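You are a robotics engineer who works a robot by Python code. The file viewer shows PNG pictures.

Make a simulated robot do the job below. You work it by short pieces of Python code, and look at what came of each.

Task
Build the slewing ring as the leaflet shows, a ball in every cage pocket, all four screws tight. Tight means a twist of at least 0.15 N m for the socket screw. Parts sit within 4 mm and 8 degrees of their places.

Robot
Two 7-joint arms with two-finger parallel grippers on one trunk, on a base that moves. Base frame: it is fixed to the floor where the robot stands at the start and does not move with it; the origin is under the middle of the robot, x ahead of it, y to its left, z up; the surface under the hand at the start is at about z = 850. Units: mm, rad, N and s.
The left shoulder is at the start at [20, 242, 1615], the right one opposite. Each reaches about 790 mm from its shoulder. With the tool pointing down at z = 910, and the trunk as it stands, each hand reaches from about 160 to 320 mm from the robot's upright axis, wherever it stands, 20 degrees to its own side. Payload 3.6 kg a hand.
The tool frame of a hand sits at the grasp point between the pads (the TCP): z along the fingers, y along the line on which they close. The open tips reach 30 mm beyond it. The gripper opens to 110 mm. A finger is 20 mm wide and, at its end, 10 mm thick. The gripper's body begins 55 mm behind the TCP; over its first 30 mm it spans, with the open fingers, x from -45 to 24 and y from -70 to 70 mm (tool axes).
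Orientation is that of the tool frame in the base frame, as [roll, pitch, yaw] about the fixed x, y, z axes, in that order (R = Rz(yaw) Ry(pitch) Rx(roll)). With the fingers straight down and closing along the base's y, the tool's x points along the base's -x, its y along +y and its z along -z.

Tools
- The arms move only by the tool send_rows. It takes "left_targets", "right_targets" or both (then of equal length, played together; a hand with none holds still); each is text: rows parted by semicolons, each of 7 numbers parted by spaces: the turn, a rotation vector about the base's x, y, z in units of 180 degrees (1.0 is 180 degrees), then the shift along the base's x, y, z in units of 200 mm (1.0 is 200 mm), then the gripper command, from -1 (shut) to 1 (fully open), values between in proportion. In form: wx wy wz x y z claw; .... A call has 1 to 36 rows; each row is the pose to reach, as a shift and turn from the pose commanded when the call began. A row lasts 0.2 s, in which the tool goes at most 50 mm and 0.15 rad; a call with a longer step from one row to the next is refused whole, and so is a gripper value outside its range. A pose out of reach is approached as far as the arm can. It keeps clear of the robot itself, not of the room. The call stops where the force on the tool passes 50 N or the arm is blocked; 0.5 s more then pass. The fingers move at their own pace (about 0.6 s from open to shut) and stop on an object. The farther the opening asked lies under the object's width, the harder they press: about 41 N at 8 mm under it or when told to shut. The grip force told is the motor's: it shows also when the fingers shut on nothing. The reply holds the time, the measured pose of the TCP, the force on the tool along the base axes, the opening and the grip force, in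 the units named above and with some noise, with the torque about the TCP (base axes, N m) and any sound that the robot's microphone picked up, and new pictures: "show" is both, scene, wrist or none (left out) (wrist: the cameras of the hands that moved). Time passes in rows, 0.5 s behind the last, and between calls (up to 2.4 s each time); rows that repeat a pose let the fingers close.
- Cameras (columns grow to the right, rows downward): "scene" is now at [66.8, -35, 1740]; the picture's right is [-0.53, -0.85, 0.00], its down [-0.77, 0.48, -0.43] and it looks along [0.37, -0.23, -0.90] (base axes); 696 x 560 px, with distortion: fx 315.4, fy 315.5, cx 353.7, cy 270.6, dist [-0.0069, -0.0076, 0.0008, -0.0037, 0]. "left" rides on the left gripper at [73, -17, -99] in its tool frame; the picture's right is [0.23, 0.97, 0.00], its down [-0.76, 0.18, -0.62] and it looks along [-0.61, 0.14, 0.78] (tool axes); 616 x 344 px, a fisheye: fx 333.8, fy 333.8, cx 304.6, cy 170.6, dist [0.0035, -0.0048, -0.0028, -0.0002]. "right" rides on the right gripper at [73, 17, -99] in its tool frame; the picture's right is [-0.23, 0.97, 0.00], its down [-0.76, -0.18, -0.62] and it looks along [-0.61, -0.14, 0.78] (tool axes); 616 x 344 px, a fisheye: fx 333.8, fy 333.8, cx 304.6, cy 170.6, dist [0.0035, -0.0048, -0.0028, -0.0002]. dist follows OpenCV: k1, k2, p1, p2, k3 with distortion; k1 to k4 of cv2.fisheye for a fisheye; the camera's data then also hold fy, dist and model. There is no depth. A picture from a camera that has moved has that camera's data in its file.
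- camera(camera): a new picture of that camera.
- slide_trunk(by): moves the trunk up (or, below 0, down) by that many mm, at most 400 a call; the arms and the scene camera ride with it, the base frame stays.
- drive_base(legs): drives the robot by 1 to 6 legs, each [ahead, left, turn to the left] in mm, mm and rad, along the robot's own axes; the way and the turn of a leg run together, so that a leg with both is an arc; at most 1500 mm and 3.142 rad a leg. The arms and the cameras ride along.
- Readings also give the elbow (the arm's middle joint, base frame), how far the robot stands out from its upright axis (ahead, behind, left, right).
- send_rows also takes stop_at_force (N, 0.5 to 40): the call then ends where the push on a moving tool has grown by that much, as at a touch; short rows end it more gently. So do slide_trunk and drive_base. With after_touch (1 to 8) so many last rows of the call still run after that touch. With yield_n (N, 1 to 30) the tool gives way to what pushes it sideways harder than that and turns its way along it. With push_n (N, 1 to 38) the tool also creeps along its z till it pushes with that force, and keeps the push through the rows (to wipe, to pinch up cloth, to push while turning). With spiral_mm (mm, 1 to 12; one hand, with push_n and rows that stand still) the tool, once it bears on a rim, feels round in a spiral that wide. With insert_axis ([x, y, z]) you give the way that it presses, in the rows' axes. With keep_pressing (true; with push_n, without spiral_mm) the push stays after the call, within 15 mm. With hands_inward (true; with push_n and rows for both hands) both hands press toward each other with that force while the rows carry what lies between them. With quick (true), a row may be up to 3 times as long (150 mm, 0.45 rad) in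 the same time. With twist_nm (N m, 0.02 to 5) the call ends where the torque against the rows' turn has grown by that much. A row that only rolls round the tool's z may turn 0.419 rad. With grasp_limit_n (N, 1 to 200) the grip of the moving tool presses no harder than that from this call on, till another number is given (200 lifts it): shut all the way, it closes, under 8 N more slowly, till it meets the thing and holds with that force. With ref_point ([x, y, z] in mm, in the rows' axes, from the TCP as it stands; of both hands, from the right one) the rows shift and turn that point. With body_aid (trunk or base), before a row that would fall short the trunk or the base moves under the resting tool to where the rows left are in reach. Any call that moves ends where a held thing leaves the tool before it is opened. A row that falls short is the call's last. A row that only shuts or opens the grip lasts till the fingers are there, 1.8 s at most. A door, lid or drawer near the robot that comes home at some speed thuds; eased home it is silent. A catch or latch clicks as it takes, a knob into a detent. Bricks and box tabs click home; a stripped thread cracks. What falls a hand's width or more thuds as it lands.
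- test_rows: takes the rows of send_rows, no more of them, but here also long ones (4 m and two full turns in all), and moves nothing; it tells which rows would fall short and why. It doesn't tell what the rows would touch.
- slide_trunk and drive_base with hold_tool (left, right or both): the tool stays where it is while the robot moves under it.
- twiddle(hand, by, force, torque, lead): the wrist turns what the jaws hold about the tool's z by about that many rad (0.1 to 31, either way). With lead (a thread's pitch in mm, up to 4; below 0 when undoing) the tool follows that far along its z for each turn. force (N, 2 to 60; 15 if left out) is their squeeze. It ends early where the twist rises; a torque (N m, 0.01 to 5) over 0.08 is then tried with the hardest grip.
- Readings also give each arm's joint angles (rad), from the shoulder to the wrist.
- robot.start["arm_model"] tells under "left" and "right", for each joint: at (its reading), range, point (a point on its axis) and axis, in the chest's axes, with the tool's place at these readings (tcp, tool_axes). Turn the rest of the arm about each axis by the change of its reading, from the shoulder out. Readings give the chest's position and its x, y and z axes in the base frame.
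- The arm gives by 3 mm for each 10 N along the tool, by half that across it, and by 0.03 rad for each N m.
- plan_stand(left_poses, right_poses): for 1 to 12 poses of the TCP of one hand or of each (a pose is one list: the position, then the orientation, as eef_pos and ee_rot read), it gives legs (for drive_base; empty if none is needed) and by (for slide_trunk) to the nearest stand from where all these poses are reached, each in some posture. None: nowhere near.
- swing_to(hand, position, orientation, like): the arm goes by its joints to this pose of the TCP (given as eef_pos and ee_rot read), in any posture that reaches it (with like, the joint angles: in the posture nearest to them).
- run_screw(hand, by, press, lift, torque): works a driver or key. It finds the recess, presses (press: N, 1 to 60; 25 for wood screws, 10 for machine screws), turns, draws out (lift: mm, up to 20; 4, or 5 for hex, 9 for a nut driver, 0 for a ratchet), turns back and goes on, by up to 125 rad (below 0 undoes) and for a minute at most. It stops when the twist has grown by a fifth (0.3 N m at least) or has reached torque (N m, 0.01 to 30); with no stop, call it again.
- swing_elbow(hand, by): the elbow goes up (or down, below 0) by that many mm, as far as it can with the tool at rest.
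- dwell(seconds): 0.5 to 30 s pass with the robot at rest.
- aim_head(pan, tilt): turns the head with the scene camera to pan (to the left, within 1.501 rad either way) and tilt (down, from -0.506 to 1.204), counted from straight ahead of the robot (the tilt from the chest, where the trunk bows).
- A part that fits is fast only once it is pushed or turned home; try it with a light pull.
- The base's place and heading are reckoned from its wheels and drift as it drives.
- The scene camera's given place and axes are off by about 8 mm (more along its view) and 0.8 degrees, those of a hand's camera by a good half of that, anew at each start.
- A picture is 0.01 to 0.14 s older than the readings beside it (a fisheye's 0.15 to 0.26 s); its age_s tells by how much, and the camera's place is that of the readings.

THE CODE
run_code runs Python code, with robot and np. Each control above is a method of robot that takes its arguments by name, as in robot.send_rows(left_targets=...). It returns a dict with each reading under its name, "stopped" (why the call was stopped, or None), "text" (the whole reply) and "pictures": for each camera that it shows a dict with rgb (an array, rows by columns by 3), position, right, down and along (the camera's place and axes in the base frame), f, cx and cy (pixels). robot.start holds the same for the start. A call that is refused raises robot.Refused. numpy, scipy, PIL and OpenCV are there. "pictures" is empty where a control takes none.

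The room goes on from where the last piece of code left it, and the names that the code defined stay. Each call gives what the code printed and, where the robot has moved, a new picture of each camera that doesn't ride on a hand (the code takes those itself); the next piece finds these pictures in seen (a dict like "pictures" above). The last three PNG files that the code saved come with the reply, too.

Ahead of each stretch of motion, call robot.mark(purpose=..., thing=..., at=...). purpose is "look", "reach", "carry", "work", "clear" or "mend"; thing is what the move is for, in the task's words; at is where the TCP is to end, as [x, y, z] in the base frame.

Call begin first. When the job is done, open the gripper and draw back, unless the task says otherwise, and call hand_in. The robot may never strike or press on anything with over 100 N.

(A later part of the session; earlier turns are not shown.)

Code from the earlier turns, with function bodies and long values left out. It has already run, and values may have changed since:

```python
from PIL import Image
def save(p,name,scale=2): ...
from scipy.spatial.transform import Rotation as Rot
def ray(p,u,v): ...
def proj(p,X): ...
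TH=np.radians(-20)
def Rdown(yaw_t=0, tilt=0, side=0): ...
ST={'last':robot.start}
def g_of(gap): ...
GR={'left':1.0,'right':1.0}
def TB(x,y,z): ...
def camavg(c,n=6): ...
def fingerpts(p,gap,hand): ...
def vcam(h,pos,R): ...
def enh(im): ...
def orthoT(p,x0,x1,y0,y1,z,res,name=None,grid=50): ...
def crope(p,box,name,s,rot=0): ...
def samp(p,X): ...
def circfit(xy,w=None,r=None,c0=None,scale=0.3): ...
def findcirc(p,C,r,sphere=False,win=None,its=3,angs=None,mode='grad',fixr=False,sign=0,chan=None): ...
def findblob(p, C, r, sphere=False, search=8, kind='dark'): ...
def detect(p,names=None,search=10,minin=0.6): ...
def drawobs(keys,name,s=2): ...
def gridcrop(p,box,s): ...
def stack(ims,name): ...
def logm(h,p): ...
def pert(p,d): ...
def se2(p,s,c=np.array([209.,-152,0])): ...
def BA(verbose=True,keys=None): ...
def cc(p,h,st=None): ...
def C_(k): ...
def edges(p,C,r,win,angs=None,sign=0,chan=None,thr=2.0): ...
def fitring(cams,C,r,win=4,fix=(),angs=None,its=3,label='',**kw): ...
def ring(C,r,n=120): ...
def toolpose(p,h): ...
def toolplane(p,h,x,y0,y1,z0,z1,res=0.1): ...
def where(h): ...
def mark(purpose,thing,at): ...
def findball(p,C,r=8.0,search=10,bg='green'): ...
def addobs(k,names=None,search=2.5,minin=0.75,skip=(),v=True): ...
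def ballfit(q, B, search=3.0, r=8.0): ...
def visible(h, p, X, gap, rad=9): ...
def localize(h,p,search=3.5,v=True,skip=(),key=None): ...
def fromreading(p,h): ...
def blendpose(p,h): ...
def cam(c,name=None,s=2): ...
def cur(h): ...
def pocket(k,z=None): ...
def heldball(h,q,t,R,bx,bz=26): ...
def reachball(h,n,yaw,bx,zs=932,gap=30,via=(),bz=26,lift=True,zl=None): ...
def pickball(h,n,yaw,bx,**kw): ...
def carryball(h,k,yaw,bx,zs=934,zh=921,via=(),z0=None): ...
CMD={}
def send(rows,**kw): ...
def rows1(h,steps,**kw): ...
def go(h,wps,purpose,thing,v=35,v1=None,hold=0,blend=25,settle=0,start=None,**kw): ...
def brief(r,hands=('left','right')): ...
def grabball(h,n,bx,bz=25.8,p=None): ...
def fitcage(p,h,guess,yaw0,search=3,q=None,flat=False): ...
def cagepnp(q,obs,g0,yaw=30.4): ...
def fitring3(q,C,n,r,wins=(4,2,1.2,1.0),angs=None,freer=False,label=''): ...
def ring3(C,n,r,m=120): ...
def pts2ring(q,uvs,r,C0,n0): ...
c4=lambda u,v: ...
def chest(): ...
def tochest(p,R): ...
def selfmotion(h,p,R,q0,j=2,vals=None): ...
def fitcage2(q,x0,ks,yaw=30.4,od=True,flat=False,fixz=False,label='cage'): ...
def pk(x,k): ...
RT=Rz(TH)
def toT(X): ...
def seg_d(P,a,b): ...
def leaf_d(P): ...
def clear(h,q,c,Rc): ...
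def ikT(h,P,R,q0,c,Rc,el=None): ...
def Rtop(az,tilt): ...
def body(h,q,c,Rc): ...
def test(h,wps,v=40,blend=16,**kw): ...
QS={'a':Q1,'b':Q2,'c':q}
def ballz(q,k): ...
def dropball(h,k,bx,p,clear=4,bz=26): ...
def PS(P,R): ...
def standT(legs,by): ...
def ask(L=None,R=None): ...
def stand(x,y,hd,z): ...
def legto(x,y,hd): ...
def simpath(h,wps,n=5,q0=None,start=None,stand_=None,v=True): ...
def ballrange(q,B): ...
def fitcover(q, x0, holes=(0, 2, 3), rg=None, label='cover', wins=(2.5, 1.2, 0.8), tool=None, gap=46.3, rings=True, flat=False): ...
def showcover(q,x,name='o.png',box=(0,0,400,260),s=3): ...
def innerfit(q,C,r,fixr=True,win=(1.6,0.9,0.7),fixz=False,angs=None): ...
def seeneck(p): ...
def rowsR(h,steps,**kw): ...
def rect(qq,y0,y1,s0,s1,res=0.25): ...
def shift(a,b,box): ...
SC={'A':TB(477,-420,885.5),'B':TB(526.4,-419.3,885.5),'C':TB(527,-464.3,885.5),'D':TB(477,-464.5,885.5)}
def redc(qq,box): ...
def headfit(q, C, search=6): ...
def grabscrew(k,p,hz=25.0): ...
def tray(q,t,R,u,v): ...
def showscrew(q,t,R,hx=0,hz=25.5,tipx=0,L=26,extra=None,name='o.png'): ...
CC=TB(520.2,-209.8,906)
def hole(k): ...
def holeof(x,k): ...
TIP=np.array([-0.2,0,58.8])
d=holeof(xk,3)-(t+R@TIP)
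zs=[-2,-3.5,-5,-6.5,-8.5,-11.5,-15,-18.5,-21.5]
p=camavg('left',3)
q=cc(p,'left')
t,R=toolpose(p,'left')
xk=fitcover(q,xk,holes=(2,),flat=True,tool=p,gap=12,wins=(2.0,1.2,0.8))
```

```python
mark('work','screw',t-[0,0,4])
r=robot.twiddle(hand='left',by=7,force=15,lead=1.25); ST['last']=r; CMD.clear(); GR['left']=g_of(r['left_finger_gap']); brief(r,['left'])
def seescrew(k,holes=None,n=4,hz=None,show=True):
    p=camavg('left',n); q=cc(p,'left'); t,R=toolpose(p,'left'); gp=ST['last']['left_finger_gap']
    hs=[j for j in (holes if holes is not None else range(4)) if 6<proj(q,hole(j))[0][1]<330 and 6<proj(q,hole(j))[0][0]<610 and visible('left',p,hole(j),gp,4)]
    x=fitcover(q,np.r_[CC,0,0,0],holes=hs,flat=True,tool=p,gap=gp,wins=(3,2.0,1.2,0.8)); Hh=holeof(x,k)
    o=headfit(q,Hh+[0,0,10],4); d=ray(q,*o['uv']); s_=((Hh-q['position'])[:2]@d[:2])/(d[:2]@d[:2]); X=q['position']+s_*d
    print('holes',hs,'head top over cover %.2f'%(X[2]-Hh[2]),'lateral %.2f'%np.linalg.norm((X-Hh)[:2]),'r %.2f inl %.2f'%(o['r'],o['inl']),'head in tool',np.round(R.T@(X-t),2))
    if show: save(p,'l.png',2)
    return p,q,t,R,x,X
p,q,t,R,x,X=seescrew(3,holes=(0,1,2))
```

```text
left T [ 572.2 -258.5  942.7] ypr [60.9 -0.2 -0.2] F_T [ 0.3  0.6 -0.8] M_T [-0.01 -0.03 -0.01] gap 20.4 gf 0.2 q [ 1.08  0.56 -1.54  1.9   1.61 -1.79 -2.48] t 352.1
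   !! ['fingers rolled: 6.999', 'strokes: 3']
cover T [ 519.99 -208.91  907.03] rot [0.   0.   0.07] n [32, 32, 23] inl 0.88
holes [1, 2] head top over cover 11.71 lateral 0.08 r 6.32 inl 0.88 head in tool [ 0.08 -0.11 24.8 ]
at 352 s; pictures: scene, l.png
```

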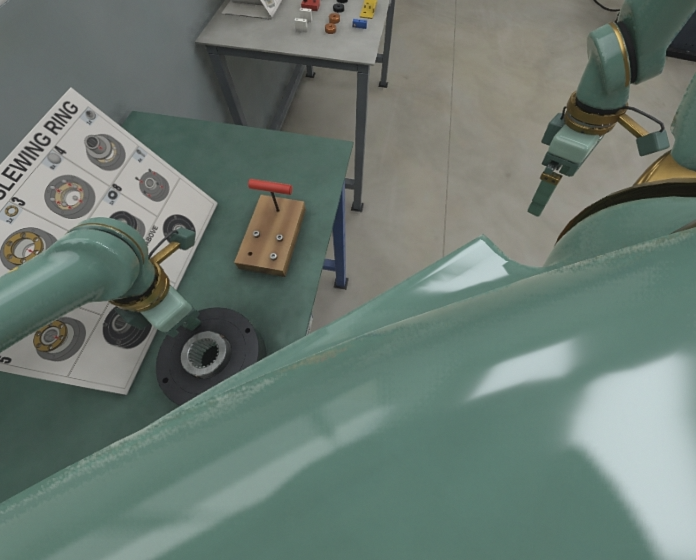

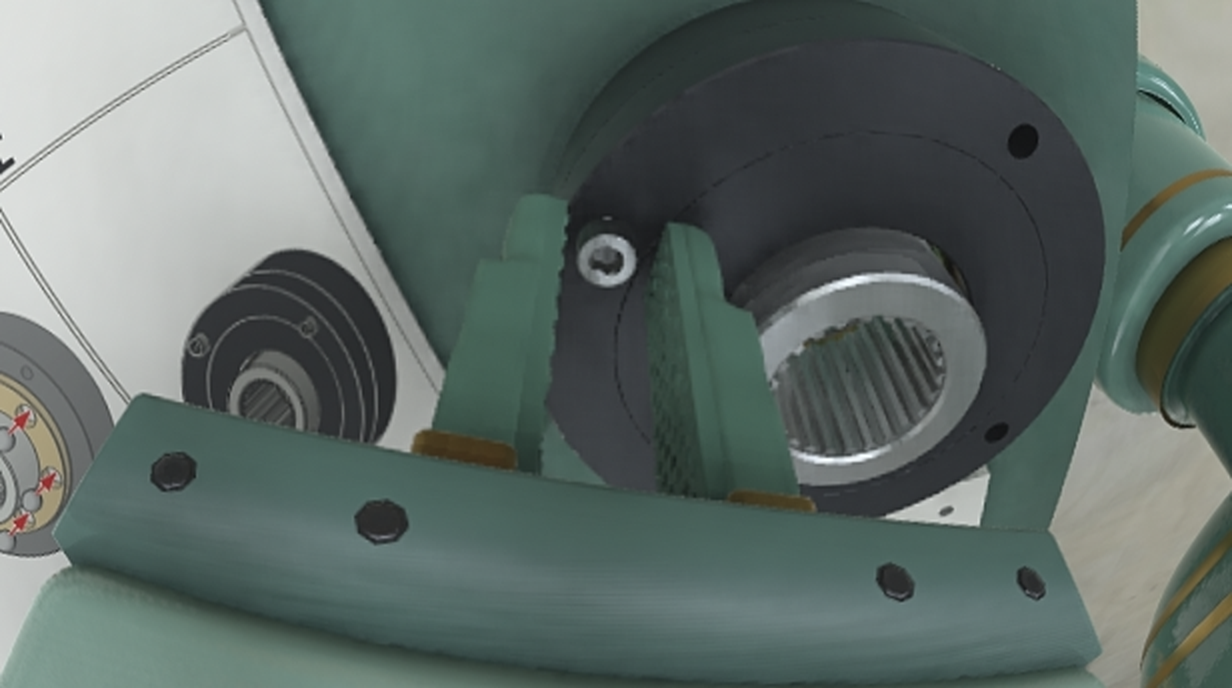

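```python
QS['u']=q
def tw(by,**kw):
    r=robot.twiddle(hand='left',by=by,lead=1.25,**kw); ST['last']=r; CMD.clear(); GR['left']=g_of(r['left_finger_gap']); brief(r,['left']); return r
r=tw(10,force=15)
p,q,t,R,x,X=seescrew(3,holes=(0,1,2))
```

```text
left T [ 570.9 -259.   942.6] ypr [-1.529e+02  1.000e-01 -0.000e+00] F_T [-1.  -0.2  0.3] M_T [0.02 0.01 0.03] gap 20.4 gf 0.0 q [ 1.21  0.55 -1.7   1.89  1.61 -1.64  0.06] t 393.4
   !! ['fingers rolled: 10.001', 'strokes: 5']
cover T [ 519.28 -208.54  908.27] rot [ 0. -0.  0.] n [32, 36] inl 0.90
holes [1] head top over cover 8.75 lateral 0.28 r 6.21 inl 0.98 head in tool [-0.99 -0.36 25.7 ]
at 393 s; pictures: scene, l.png
```

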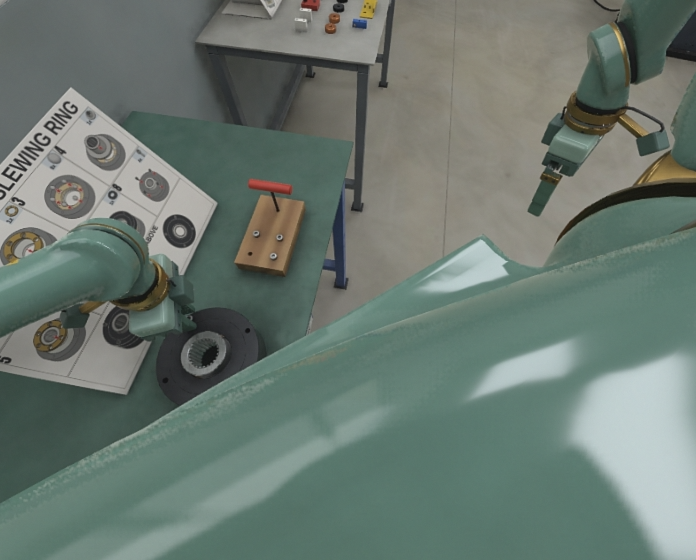

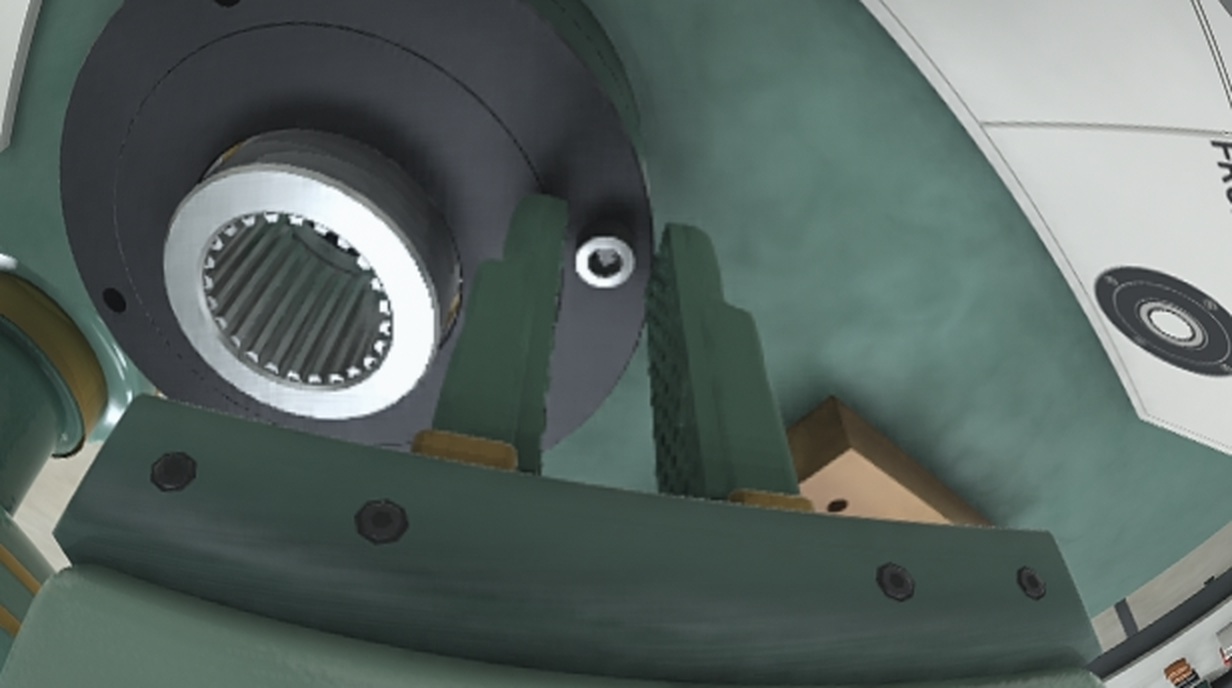

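```python
QS['v']=q
r=tw(12,force=15,torque=0.28); print(r['text'])
p,q,t,R,x,X=seescrew(3,holes=(0,1,2))
```

```text
left T [ 571.9 -258.5  939.4] ypr [58.9 -0.2 -0.1] F_T [ 0.4  0.6 -0.5] M_T [0.01 0.   0.01] gap 20.8 gf 0.0 q [ 1.22  0.55 -1.71  1.88  1.6  -1.62 -2.53] t 429.9
   !! ['fingers rolled: 12.008', 'strokes: 5']
clock: 429.9
left_eef_pos: [449.0, -438.5, 939.4]
left_ee_rot: [-3.14, 0.003, -2.463]
left_wrist_force: [0.6, 0.4, -0.5]
left_mean force: [-0.15, -0.13, 0.03]
left_moment: [0.01, 0.0, 0.01]
left_finger_gap: 20.8
left_grasp_force: 0.0
left_joint angles: [1.215, 0.546, -1.71, 1.885, 1.602, -1.625, -2.529]
left_elbow: [669.2, -268.5, 1204.5]
right_eef_pos: [-196.7, -538.0, 1053.0]
right_ee_rot: [-3.137, -0.175, 2.235]
right_wrist_force: [-0.3, -0.9, 0.5]
right_mean force: [0.2, -0.07, 0.04]
right_moment: [-0.04, -0.01, 0.03]
right_finger_gap: 109.9
right_grasp_force: 0.2
right_joint angles: [-0.539, 2.56, -0.763, 2.107, -0.443, 0.356, 2.199]
right_elbow: [-113.7, -489.5, 1514.7]
trunk travel left (down, up): [-433.0, 330.0]
robot x, y, heading: [208.2, -144.6, -1.181]
stands out: [427.0, 304.0, 441.0, 595.0]
chest position: [215.2, -160.1, 1320.9]
chest axes: [[0.3843, -0.9216, -0.0551], [0.923, 0.3848, 0.0001], [0.0211, -0.0509, 0.9985]]
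head pan, tilt: [-0.555, 1.122]
fingers rolled: 12.008
strokes: 5
cover T [ 519.84 -208.89  907.4 ] rot [ 0.    0.   -0.04] n [32, 32, 24] inl 0.87
holes [1, 2] head top over cover 8.31 lateral 0.01 r 6.16 inl 0.83 head in tool [ 0.09  0.11 23.58]
at 430 s; pictures: scene, l.png
```

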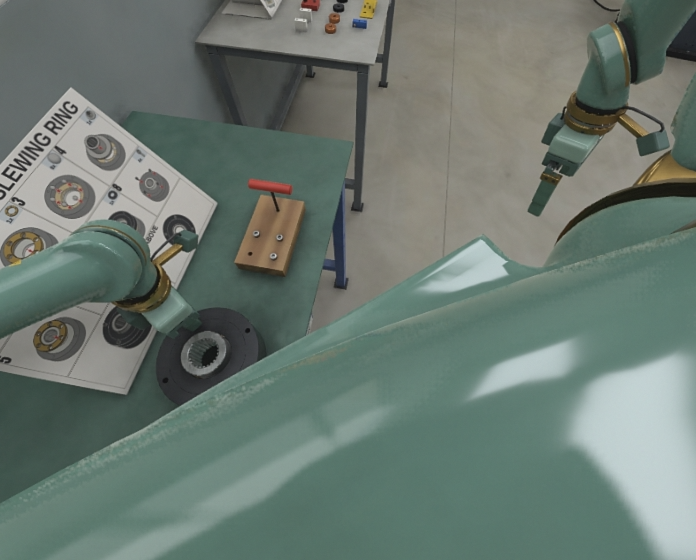

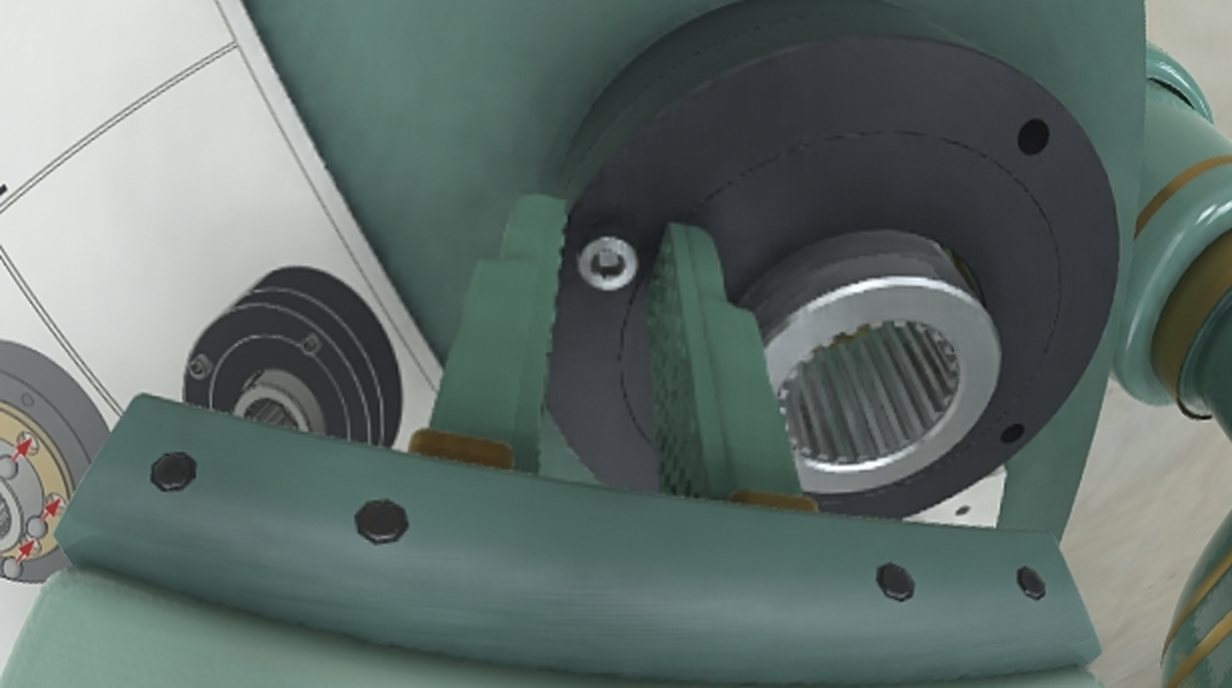

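```python
Z=np.array([0,0,1.])
def roll(total,gap,step=0.41,dz=0,dxy=(0,0),pre=(),**kw):
    # total>0: clockwise seen from above (tightening)
    n=int(np.ceil(abs(total)/step)); t,R=cur('left')
    st=[(np.zeros(3),np.zeros(3),g_) for g_ in pre]+[(-Z*total*(i+1)/n,np.r_[np.array(dxy)*min(1,(i+1)/2),dz*(i+1)/n],gap) for i in range(n)]
    return rowsR('left',st,**kw)
mark('work','screw',X+[0,0,25])
r=roll(-2.6,21,dz=1.0)
p,q,t,R,x,X=seescrew(3,holes=(0,1,2),show=False); e=X-(t+R@[0,0,24.8]); print(np.round(toT(e),2)); e=e*(np.abs(e)>0.5)
r=rows1('left',[(*e,17),(*e,3)])
r=roll(1.5,3,step=0.1,dz=-0.3,twist_nm=0.25); print(r['left_moment'],r['stopped'])
```

```text
err T [-0.8  0.3 -0.3] len 1
left T [ 570.4 -259.   940. ] ypr [-1.519e+02 -2.000e-01 -1.000e-01] F_T [-0.7 -0.6 -0.4] M_T [ 0.01 -0.03  0.  ] gap 20.8 gf 0.1 q [ 1.24  0.55 -1.74  1.88  1.61 -1.59  0.07] t 431.7
cover T [ 517.33 -212.86  906.89] rot [    0.      0.  13973.7] n [0, 40] inl 1.00
holes [1] head top over cover 6.62 lateral 1.03 r 7.49 inl 0.48 head in tool [-80.24 -19.85  26.49]
[-80.12 -20.37  -1.33]
Traceback (most recent call last):
  File "code161", line 11, in <module>
    r=rows1('left',[(*e,17),(*e,3)])
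  File "code54", line 18, in rows1
    r=send({h+'_targets':s},**kw); GR[h]=g_of(steps[-1][3]); brief(r,[h]); return r
  File "code54", line 7, in send
    r=robot.send_rows(**rows,**kw); ST['last']=r
Refused: row 1 steps farther than a row can; nothing moved
at 432 s; pictures: scene
```

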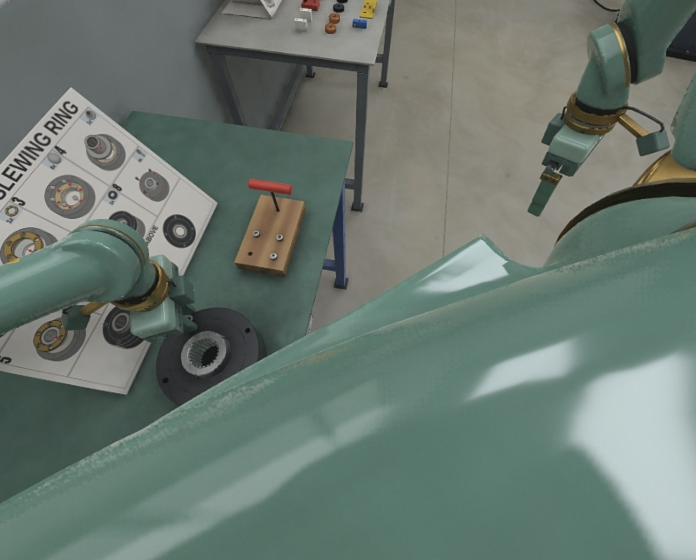

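```python
def rest(s_=0.5): r=robot.dwell(seconds=s_); ST['last']=r; return r
def seescrew(k,holes=None,n=4,show=True,hz=9):
    p=camavg('left',n); q=cc(p,'left'); t,R=toolpose(p,'left'); gp=ST['last']['left_finger_gap']
    hs=[j for j in (holes if holes is not None else range(4)) if 12<proj(q,hole(j))[0][1]<330 and 12<proj(q,hole(j))[0][0]<604 and visible('left',p,hole(j),gp,4)]
    x=np.r_[CC+[0,0,0.7],0,0,0]
    try:
        x_=fitcover(q,x,holes=hs,flat=True,tool=p,gap=gp,wins=(3,2.0,1.2,0.8))
        if not hs or abs(x_[5])>0.02: x_[5]=0
        if np.linalg.norm(x_[:3]-x[:3])<4: x=x_
        else: print('cover fit rejected')
    except Exception as e_: print('cover fit failed',e_)
    Hh=holeof(x,k); o=headfit(q,Hh+[0,0,hz],4); assert o and o['inl']>0.6 and abs(o['r']-6.25)<0.4,o
    d=ray(q,*o['uv']); s_=((Hh-q['position'])[:2]@d[:2])/(d[:2]@d[:2]); X=q['position']+s_*d
    print('holes',hs,'head top over cover %.2f'%(X[2]-Hh[2]),'lateral %.2f'%np.linalg.norm((X-Hh)[:2]),'r %.2f inl %.2f'%(o['r'],o['inl']),'head in tool',np.round(R.T@(X-t),2))
    if show: save(p,'l.png',2)
    return p,q,t,R,x,X
rest(); p,q,t,R,x,X=seescrew(3,holes=(0,1,2)); crope(p,(270,95,345,160),'o.png',10)
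```

```text
cover T [ 519.41 -209.18  907.52] rot [ 0.   -0.    0.04] n [32, 29] inl 0.90
holes [1] head top over cover 7.85 lateral 0.17 r 6.21 inl 1.00 head in tool [-0.82  0.31 24.82]
at 432 s; pictures: scene, l.png, o.png
```

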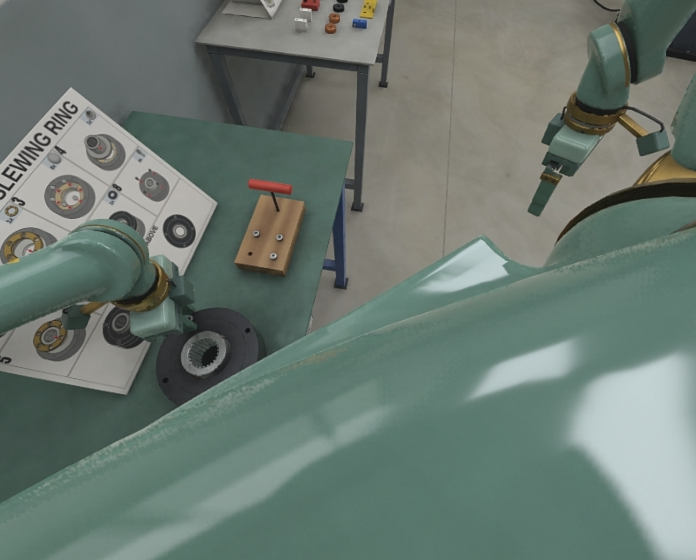

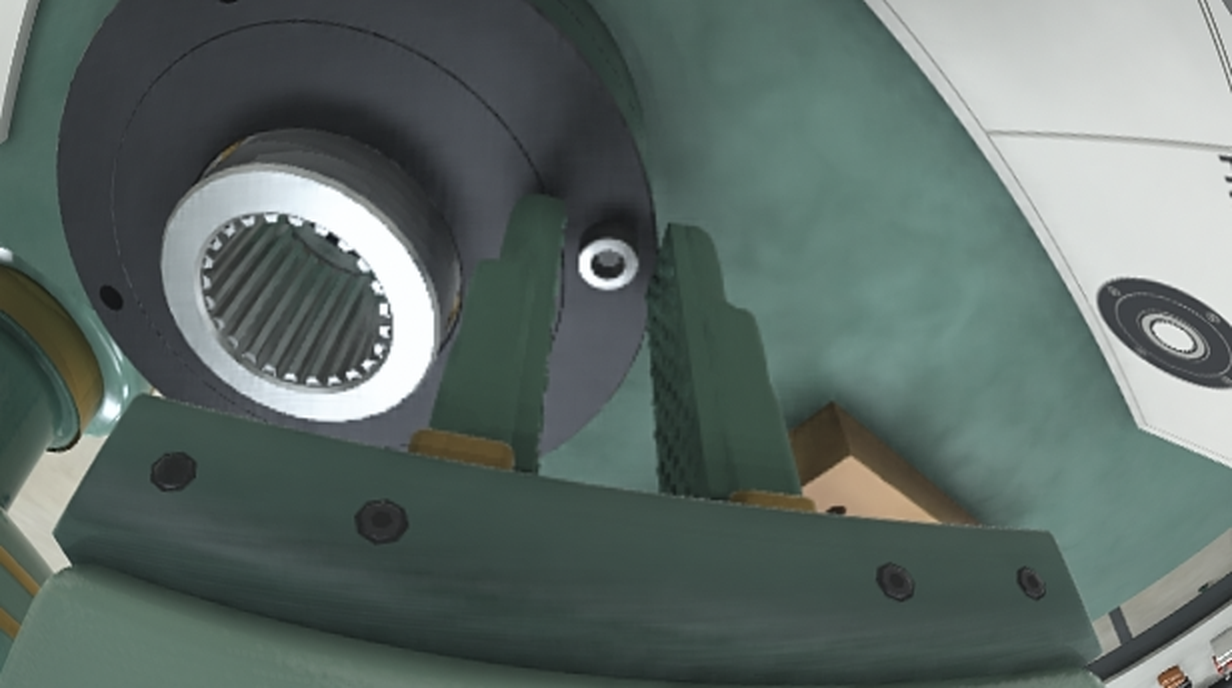

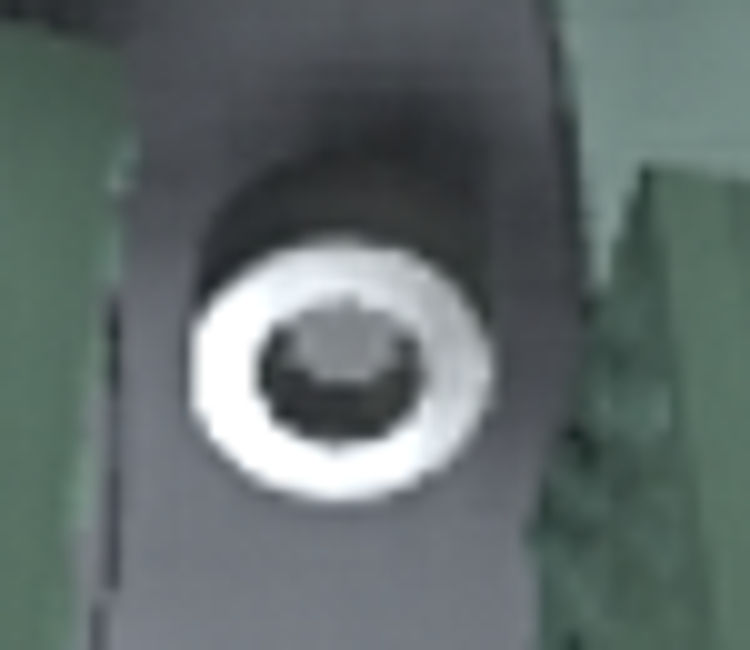

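```python
def hexang(q,X):
    # angle of a socket corner (deg, table frame, modulo 60) from the sixth harmonic of the picture on a circle
    A=np.radians(np.arange(0,360,3)); acc=0
    for r_ in (3.1,3.25,3.4):
        v,ok=samp(q,X+r_*np.stack([np.cos(A+TH),np.sin(A+TH),0*A],1)); acc=acc+(-v.mean(1)*np.exp(6j*A)).sum()
    return round(np.degrees(np.angle(acc))/6%60,1),round(abs(acc)/360,1)
print('hex',hexang(q,X),hexang(QS['v'],X+[0,0,0.9]))
e=X-(t+R@[0,0,24.8]); e=e*(np.abs(e)>0.5); assert np.linalg.norm(e)<3
r=rows1('left',[(*e,17),(*e,3)]); m0=r['left_moment']
r=roll(1.2,3,step=0.08,dz=-0.2,twist_nm=0.25); print(m0,r['left_moment'],r['stopped'])
```

```text
hex (np.float64(46.2), np.float64(0.8)) (np.float64(29.2), np.float64(2.6))
   err T [0.  0.2 0.4] len 1
left T [ 570.5 -259.4  940.7] ypr [-1.521e+02 -2.000e-01 -1.000e-01] F_T [ 2.5 -1.9  1.7] M_T [-0.06 -0.06  0.06] gap 12.3 gf 34.0 q [ 1.25  0.55 -1.74  1.89  1.61 -1.59  0.07] t 433.0
   err T [-0.3  0.5  0.4] len 0
left T [ 570.2 -259.1  940.5] ypr [139.3  -0.2  -0.3] F_T [0.5 0.6 2.1] M_T [0.03 0.03 0.1 ] gap 12.3 gf 34.0 q [ 1.23  0.54 -1.73  1.88  1.61 -1.61 -1.12] t 439.2
[-0.08, -0.03, 0.06] [0.04, 0.02, 0.1] None
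at 439 s; pictures: scene
```

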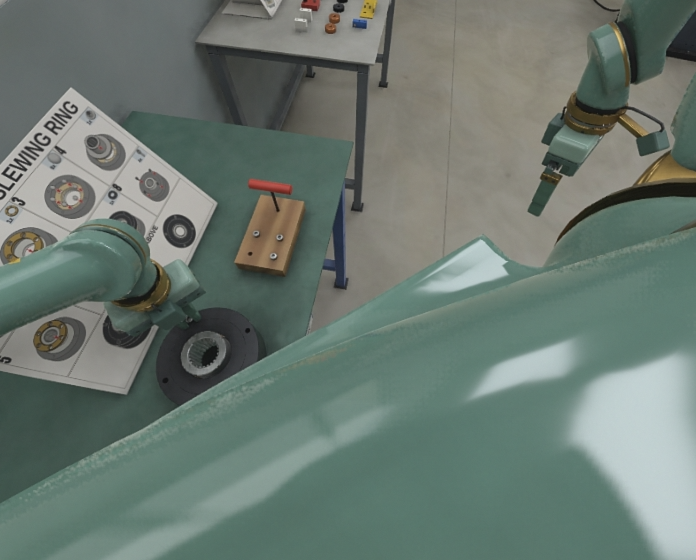

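```python
qa,Xa=q,X
def top(q,X,half=8,res=0.04):
    a=np.arange(-half,half,res); U_,V_=np.meshgrid(a,a); P=X+np.stack([-V_.ravel(),-U_.ravel(),0*U_.ravel()],1)@RT.T
    v,ok=samp(q,P); im=v.reshape(U_.shape+(3,)); im=(im-im.min())/(im.max()-im.min()); return (255*im**0.8).astype(np.uint8)
p=camavg('left',10); q=cc(p,'left'); t,R=toolpose(p,'left'); o=headfit(q,Xa,2); Xb=o['C']; print(o['r'],o['inl'],hexang(q,Xb))
ov=headfit(QS['v'],Xa+[0,0,1.5],3)
Image.fromarray(np.concatenate([top(QS['v'],ov['C']),top(qa,Xa),top(q,Xb)],1)).save('o.png')
r=rest(1.0); print(r['text'])
```

```text
6.296034518652473 0.6041666666666666 (np.float64(40.6), np.float64(1.1))
clock: 440.2
left_eef_pos: [447.2, -438.5, 940.5]
left_ee_rot: [-3.137, 0.004, -1.061]
left_wrist_force: [0.7, 0.6, 0.9]
left_mean force: [0.09, 0.26, 1.48]
left_moment: [0.09, -0.08, 0.05]
left_finger_gap: 12.3
left_grasp_force: 34.6
left_joint angles: [1.234, 0.543, -1.73, 1.885, 1.613, -1.611, -1.126]
left_elbow: [672.6, -272.1, 1207.1]
right_eef_pos: [-196.6, -537.9, 1053.0]
right_ee_rot: [-3.137, -0.175, 2.235]
right_wrist_force: [0.4, 0.7, 1.2]
right_mean force: [-0.07, 0.19, -0.05]
right_moment: [0.0, -0.01, 0.02]
right_finger_gap: 109.9
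right_grasp_force: 0.1
right_joint angles: [-0.539, 2.56, -0.763, 2.107, -0.443, 0.356, 2.199]
right_elbow: [-113.7, -489.5, 1514.7]
trunk travel left (down, up): [-433.0, 330.0]
robot x, y, heading: [208.2, -144.6, -1.181]
stands out: [465.0, 304.0, 441.0, 595.0]
chest position: [215.2, -160.0, 1320.9]
chest axes: [[0.3843, -0.9216, -0.055], [0.923, 0.3849, 0.0001], [0.0211, -0.0508, 0.9985]]
head pan, tilt: [-0.555, 1.122]
at 440 s; pictures: scene, o.png
```

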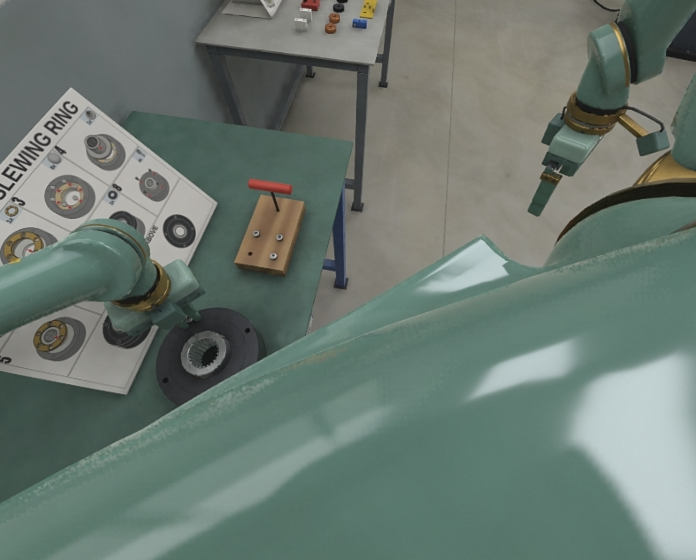

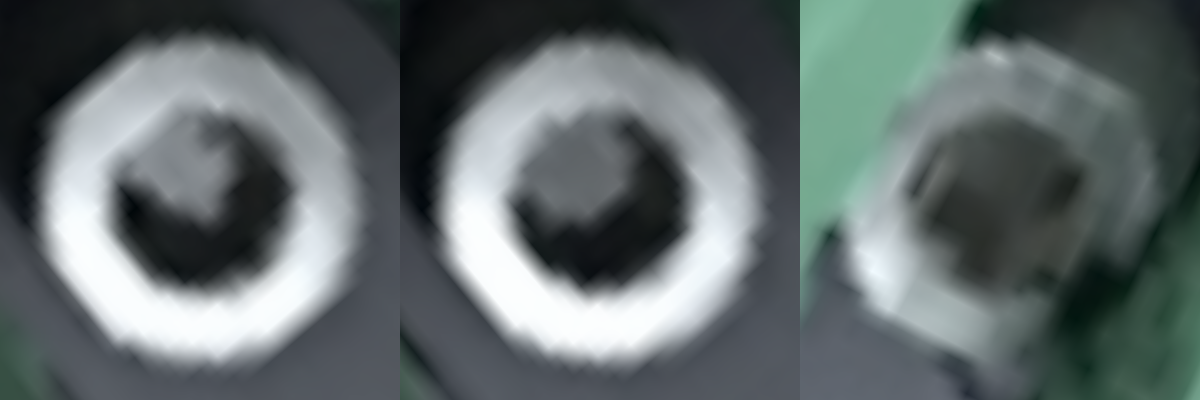

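```python
mark('clear','screw',t+[0,0,25])
r=rows1('left',[(0,0,0,22)])
def reachscrew(k,yaw,via=(),zl=965):
    t,R=cur('left'); Rs=Rdown(yaw); g=g_of(24)
    W=[(np.r_[t[:2],zl],R,g)]+[(v[0],Rdown(v[1]),g) for v in via]+[(np.r_[SC[k][:2],948],Rs,g_of(26)),(np.r_[SC[k][:2],926],Rs,g_of(26))]
    go('left',W,'reach','screw',v=40,v1=5,blend=14,settle=0.5); return camavg('left',3)
p=reachscrew('A',-90,via=[(TB(530,-340,965),-160)],zl=962); save(p,'a.png',2)
grabscrew('A',p)
t,R=cur('left'); g=g_of(4); Hk=hole(1); Rs=Rdown(-90)
W=[(t+[0,0,45],R,g),(TB(480,-330,1000),Rs,g),(np.r_[Hk[:2],1000],Rs,g),(np.r_[Hk[:2],979],Rs,g)]
W2=[(t+[0,0,45],R,g),(TB(470,-330,984),Rs,g),(TB(460,-215,984),Rs,g),(np.r_[Hk[:2],984],Rs,g),(np.r_[Hk[:2],979],Rs,g)]
print(test('left',W)); print(test('left',W2))
```

```text
err T [-0.2  0.5 -0.4] len 0
left T [ 570.3 -259.2  939.7] ypr [139.2  -0.2  -0.3] F_T [-0.3  1.1  0.3] M_T [-0.03 -0.   -0.01] gap 21.8 gf 0.1 q [ 1.23  0.54 -1.73  1.88  1.61 -1.61 -1.13] t 440.7
   err T [-1.2 -1.   0. ] len 186
   settled err T [-1.2 -1.4 -0.5]
left T [ 475.2 -421.3  925.8] ypr [-90.    0.1  -0. ] F_T [-0.1 -0.   0. ] M_T [-0.02  0.   -0.02] gap 24.9 gf 0.1 q [ 1.29 -0.09 -1.8   1.17  1.76 -1.5   1.03] t 445.9
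shift [  1.5  -0.  -15.2]
   err T [-0.7 -0.8  0.9] len 15
left T [ 477.2 -420.7  912. ] ypr [-90.    0.2  -0.1] F_T [ 0.2 -0.6  0.1] M_T [ 0.02 -0.02  0.  ] gap 22.0 gf 0.1 q [ 1.25 -0.1  -1.8   1.12  1.74 -1.48  0.99] t 446.9
head in tool [ 0.29 -0.41 26.76] r 6.33
   err T [-0.9  0.  -0. ] len 2
left T [ 477.  -419.9  909.3] ypr [-90.    0.2  -0. ] F_T [0.3 1.1 2.5] M_T [-0.02  0.   -0.03] gap 12.1 gf 16.8 q [ 1.25 -0.1  -1.81  1.12  1.74 -1.48  0.99] t 447.4
(11, 'every row is in reach')
(10, 'every row is in reach')
at 447 s; pictures: scene, a.png
```

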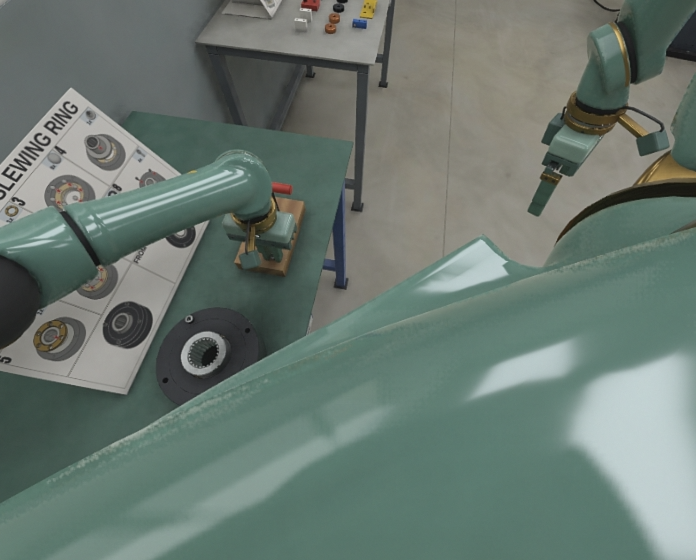

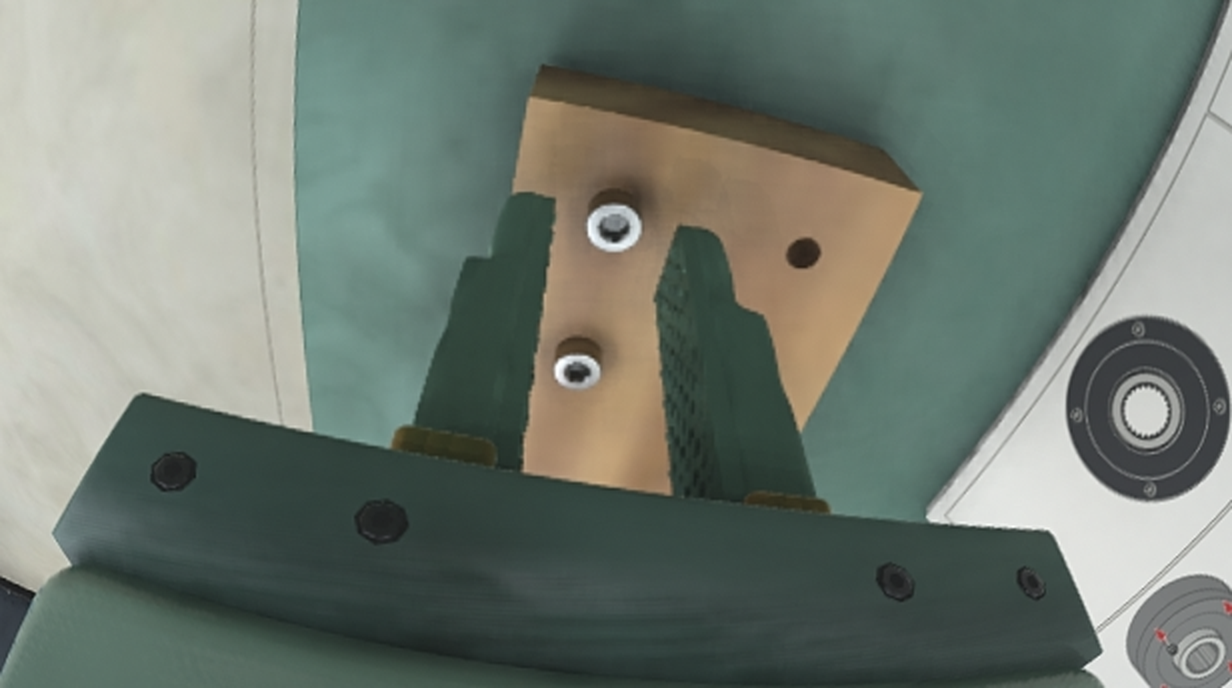

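```python
def heldscrew(q,t,R):
    # tip from the apex of the shank is ambiguous; use the head's far edge, assuming the screw is on the tool's axis
    best=None; A=np.radians(np.arange(125,236,5))
    for hz in np.arange(21,29,0.1):
        D=np.stack([np.cos(A),np.sin(A),0*A],1); a=samp(q,t+(D*6.0+[0,0,hz])@R.T)[0]; b=samp(q,t+(D*7.0+[0,0,hz])@R.T)[0]; s_=np.minimum(np.linalg.norm(a-b,axis=1),90).mean()
        if best is None or s_>best[0]: best=(s_,hz)
    print('held head z %.1f score %.0f'%(best[1],best[0])); return best[1]
def coverfit(p,x0=None,skip=(),wins=(3,2.0,1.2,0.8)):
    q=cc(p,'left'); gp=ST['last']['left_finger_gap']; x=np.r_[CC+[0,0,0.7],0,0,0] if x0 is None else x0
    hs=[j for j in range(4) if j not in skip and 12<proj(q,hole(j))[0][1]<330 and 12<proj(q,hole(j))[0][0]<604 and visible('left',p,hole(j),gp,2)]
    x_=fitcover(q,x,holes=hs,flat=True,tool=p,gap=gp,wins=wins); print('holes',hs)
    assert np.linalg.norm(x_[:3]-CC)<5 and abs(x_[5])<0.02,'cover fit'
    return x_
r=go('left',W2,'carry','screw',v=36,v1=4,blend=12,settle=0.5)
p=camavg('left',5); save(p,'l.png',2); q=cc(p,'left'); t,R=toolpose(p,'left')
hz=heldscrew(q,t,R); xk=coverfit(p,skip=(3,)); showscrew(q,t,R,hz=hz,L=25.3,extra=ring(holeof(xk,1),4.5,20))
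```

```text
err T [-0.6  1.5  0.9] len 269
   settled err T [-0.7  1.3  1.1]
left T [ 469.  -158.9  979.9] ypr [-90.    0.1  -0. ] F_T [ 0.3 -0.8  0. ] M_T [-0.    0.03  0.  ] gap 12.2 gf 40.8 q [ 1.46  0.46 -2.06  2.39  1.51 -1.57  1.75] t 450.6
held head z 23.7 score 89
cover T [ 518.42 -209.43  906.79] rot [-0.    0.   -0.04] n [32, 28, 10] inl 0.85
holes [0, 1]
at 451 s; pictures: scene, l.png, o.png
```

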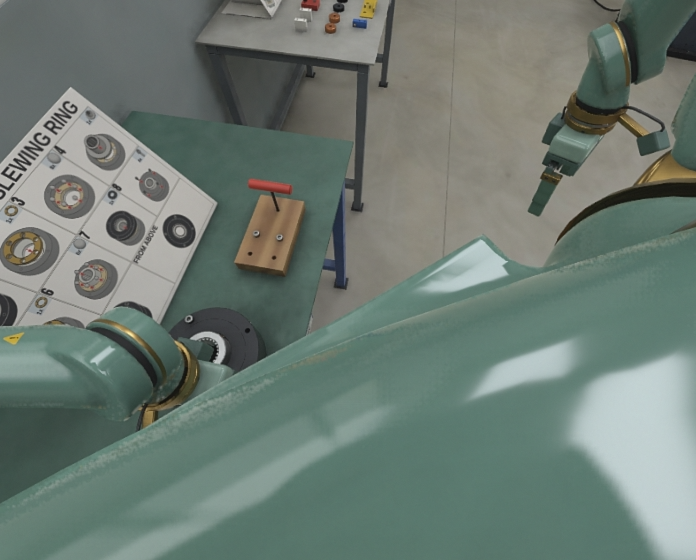

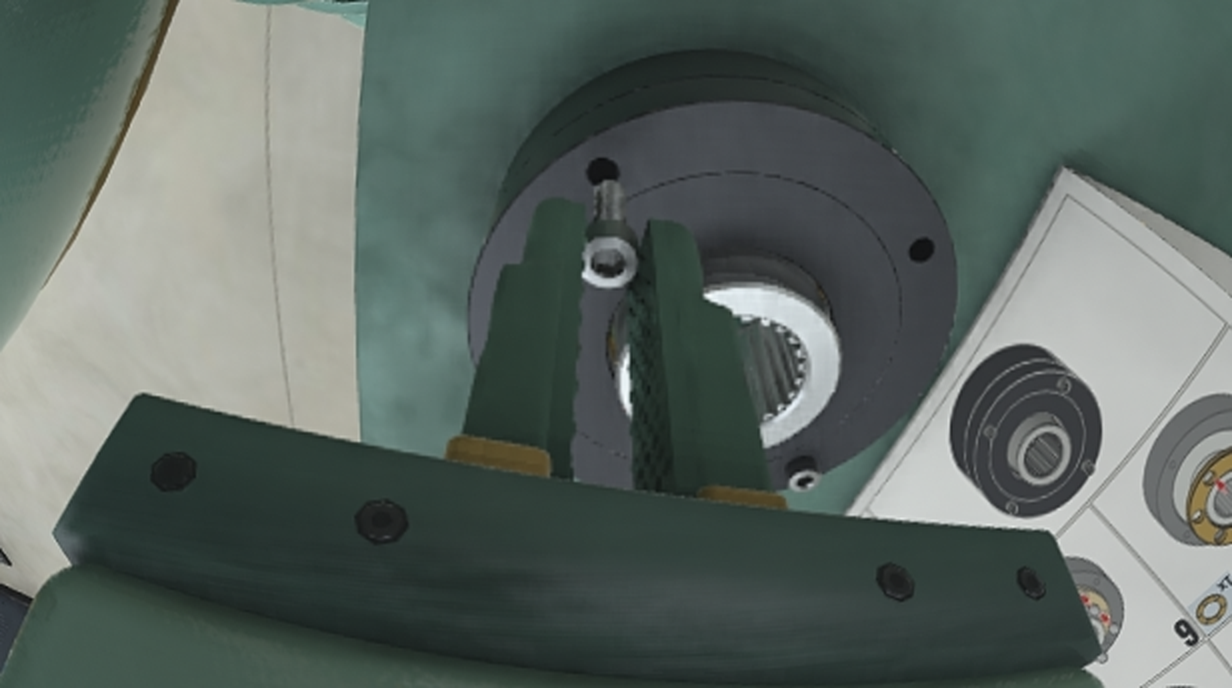

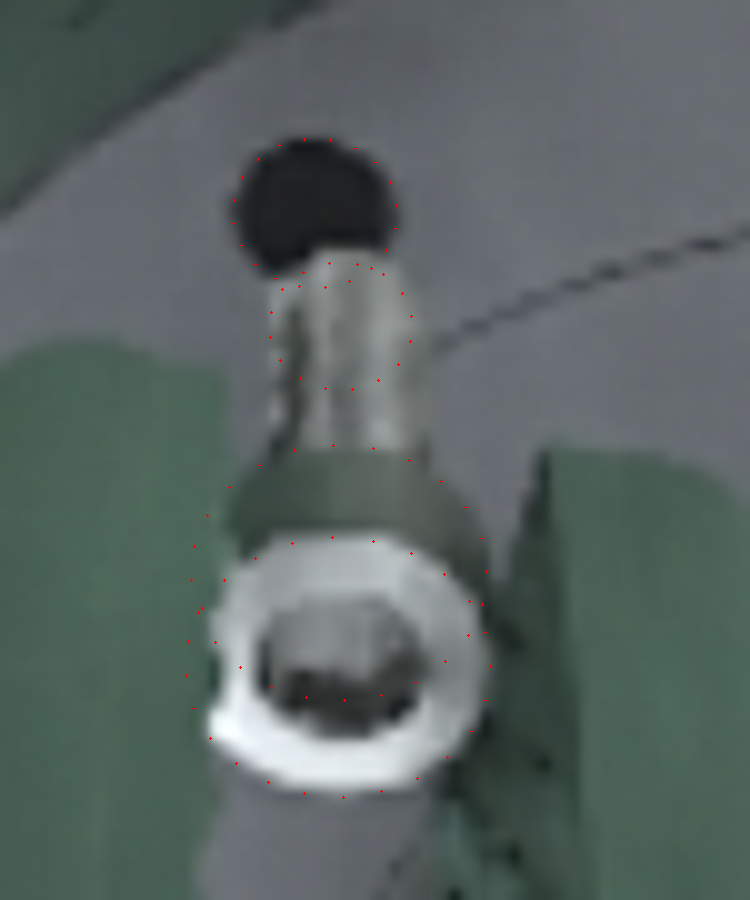

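```python
def feedscrew(k,TIP,p,xk,skip):
    t,R=toolpose(p,'left'); d=holeof(xk,k)-(t+R@TIP); print('to hole',np.round(toT(d),2)); assert np.linalg.norm(d[:2])<6; d[2]+=3.5
    mark('carry','screw',t+d-[0,0,25])
    rows1('left',[(*(d*[0.8,0.8,0.5]),4),(*d,4)],stop_at_force=4)
    p=camavg('left',4); t,R=toolpose(p,'left'); xk=coverfit(p,xk,skip,wins=(2.5,1.5,0.8)); d=holeof(xk,k)-(t+R@TIP); print('to hole',np.round(toT(d),2)); assert np.linalg.norm(d[:2])<3.5
    zs=[d[2]+z for z in (1.2,-0.5,-2,-4,-7,-11,-15,-18,-19.5,-20.5,-21.5,-22.5,-23.5,-24.5)]
    if zs[0]>-0.3: zs[0]=-0.3
    r=rows1('left',[(d[0],d[1],z,4) for z in zs],stop_at_force=4)
    p=camavg('left',3); t,R=toolpose(p,'left'); save(p,'l.png',2)
    xk=coverfit(p,xk,tuple(skip)+(k,),wins=(2.5,1.5,0.8)); b=R.T@(holeof(xk,k)-t); print('hole in tool',np.round(b,2),'tip depth %.1f'%(TIP[2]-b[2])); return p,xk,b
p,xk,b=feedscrew(1,np.array([0.4,0,57.0]),p,xk,(3,))
def testroll(total):
    n=int(np.ceil(abs(total)/0.41)); s_='; '.join('0 0 %.5f 0 0 0 %.3f'%(-total*(i+1)/n/np.pi,GR['left']) for i in range(n)); print(total,n,robot.test_rows(left_targets=s_)['text'][:260])
for a_ in (4.3,3.0,-0.4,-1.0): testroll(a_)
print([l for l in ST['last']['text'].split('\n') if 'allow' in l])
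```

```text
to hole [ -1.31  -1.33 -15.76]
   err T [-1.3  0.9 -0. ] len 12
left T [ 467.2 -160.6  966.5] ypr [-90.    0.1  -0. ] F_T [-0.5 -0.5  0.4] M_T [-0.02 -0.01  0.01] gap 12.2 gf 41.1 q [ 1.43  0.46 -2.07  2.36  1.47 -1.56  1.74] t 451.6
cover T [ 519.6  -208.79  906.89] rot [-0.   -0.   -0.06] n [32, 23, 11] inl 0.87
holes [0, 1]
to hole [ 0.2   1.52 -3.15]
left T [ 468.6 -158.7  943.8] ypr [-90.    0.1  -0.1] F_T [-0.1  0.8  0.8] M_T [-0.    0.04 -0.01] gap 12.1 gf 41.4 q [ 1.37  0.45 -2.1   2.31  1.4  -1.54  1.72] t 454.2
   !! ["stopped in row 11 (left hand): the force on the tool changed by as much as was asked; the commanded pose now lies on the row's line, as far along as the tool got"]
cover T [ 519.48 -208.55  907.88] rot [ 0.    0.   -0.03] n [32, 16] inl 0.94
holes [0]
hole in tool [ 0.15 -0.22 36.38] tip depth 20.6
4.3 11 every row is in reach
3.0 8 every row is in reach
-0.4 1 every row is in reach
-1.0 3 every row is in reach
["left joints allow a turn about the tool's z of: [4.887, -1.222]"]
at 454 s; pictures: scene, l.png
```

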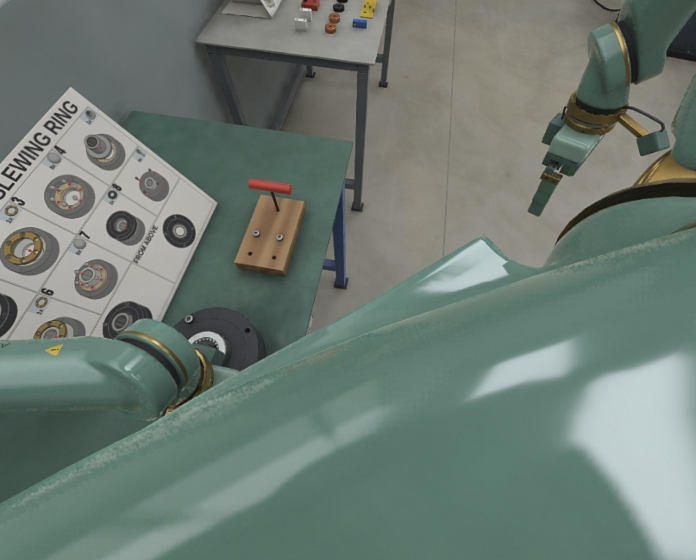

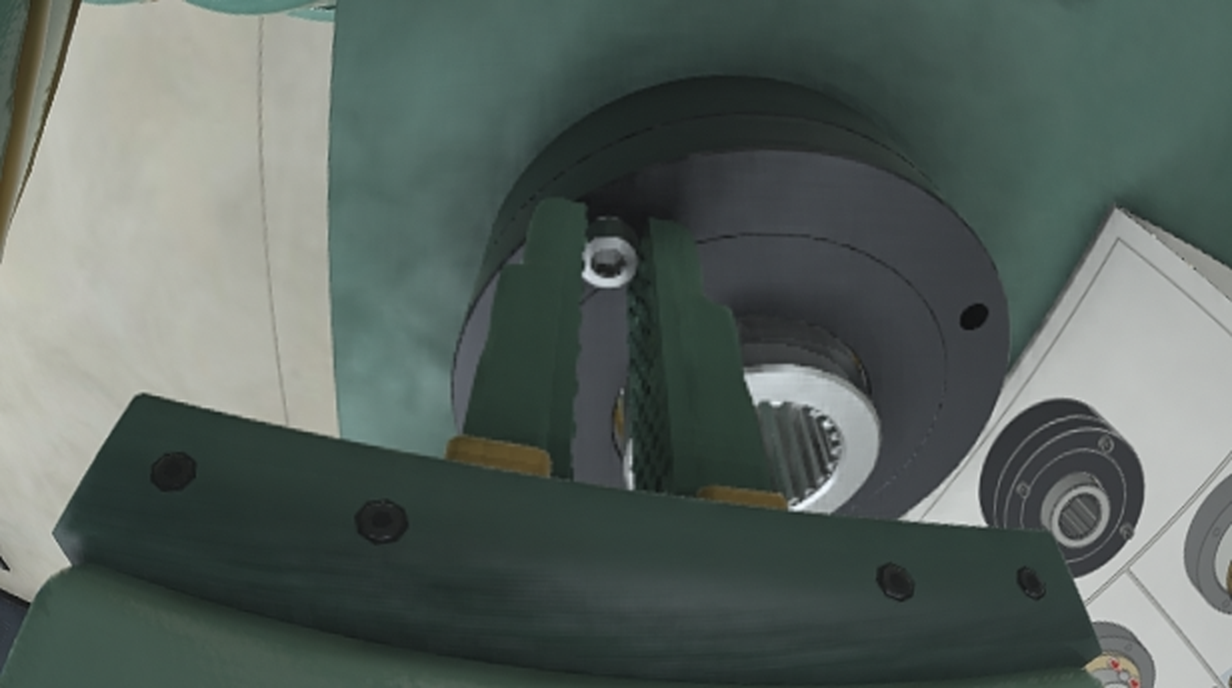

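```python
def stroke(a=4.2,dz=-0.85,back=True,up=0.3,grip=8,first=False,corr=np.zeros(3),backto=None):
    n=int(np.ceil(a/0.41)); st=[] if first else [(0*Z,corr,grip)]
    st+=[(-Z*a*(i+1)/n,corr+Z*dz*(i+1)/n,grip) for i in range(n)]
    st+=[(-Z*a,corr+Z*dz,19)]
    if back:
        b_=a if backto is None else backto; m=int(np.ceil(b_/0.41)); st+=[(-Z*(a-b_*(i+1)/m),corr+Z*(dz+up*(i+1)/m),19) for i in range(m)]
    return rowsR('left',st)
t,R=cur('left'); mark('work','screw',t-[0,0,4])
r=stroke(dz=-1.1,first=True); r=stroke(); rest()
p,q,t,R,x,X=seescrew(1,holes=(0,2),hz=11)
```

```text
err T [-1.1 -0.8  1.8] len 1
left T [ 467.3 -159.1  945.3] ypr [-89.6  -0.1  -0.1] F_T [ 1.1  0.2 -0.1] M_T [-0.    0.03 -0.03] gap 19.5 gf 0.1 q [ 1.31  0.49 -2.04  2.31  1.41 -1.6   1.71] t 459.3
   err T [ 0.4 -1.  -0.9] len 1
left T [ 468.8 -159.3  942. ] ypr [-89.6  -0.2  -0. ] F_T [-0.6  0.6 -0.2] M_T [-0.01  0.02 -0.01] gap 18.8 gf 0.0 q [ 1.31  0.49 -2.04  2.31  1.4  -1.6   1.71] t 465.0
cover T [ 519.37 -208.08  907.58] rot [-0.   -0.   -0.52] n [32, 11] inl 0.89
holes [0] head top over cover 12.03 lateral 0.21 r 6.25 inl 1.00 head in tool [ 0.31 -0.83 23.22]
at 465 s; pictures: scene, l.png
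```

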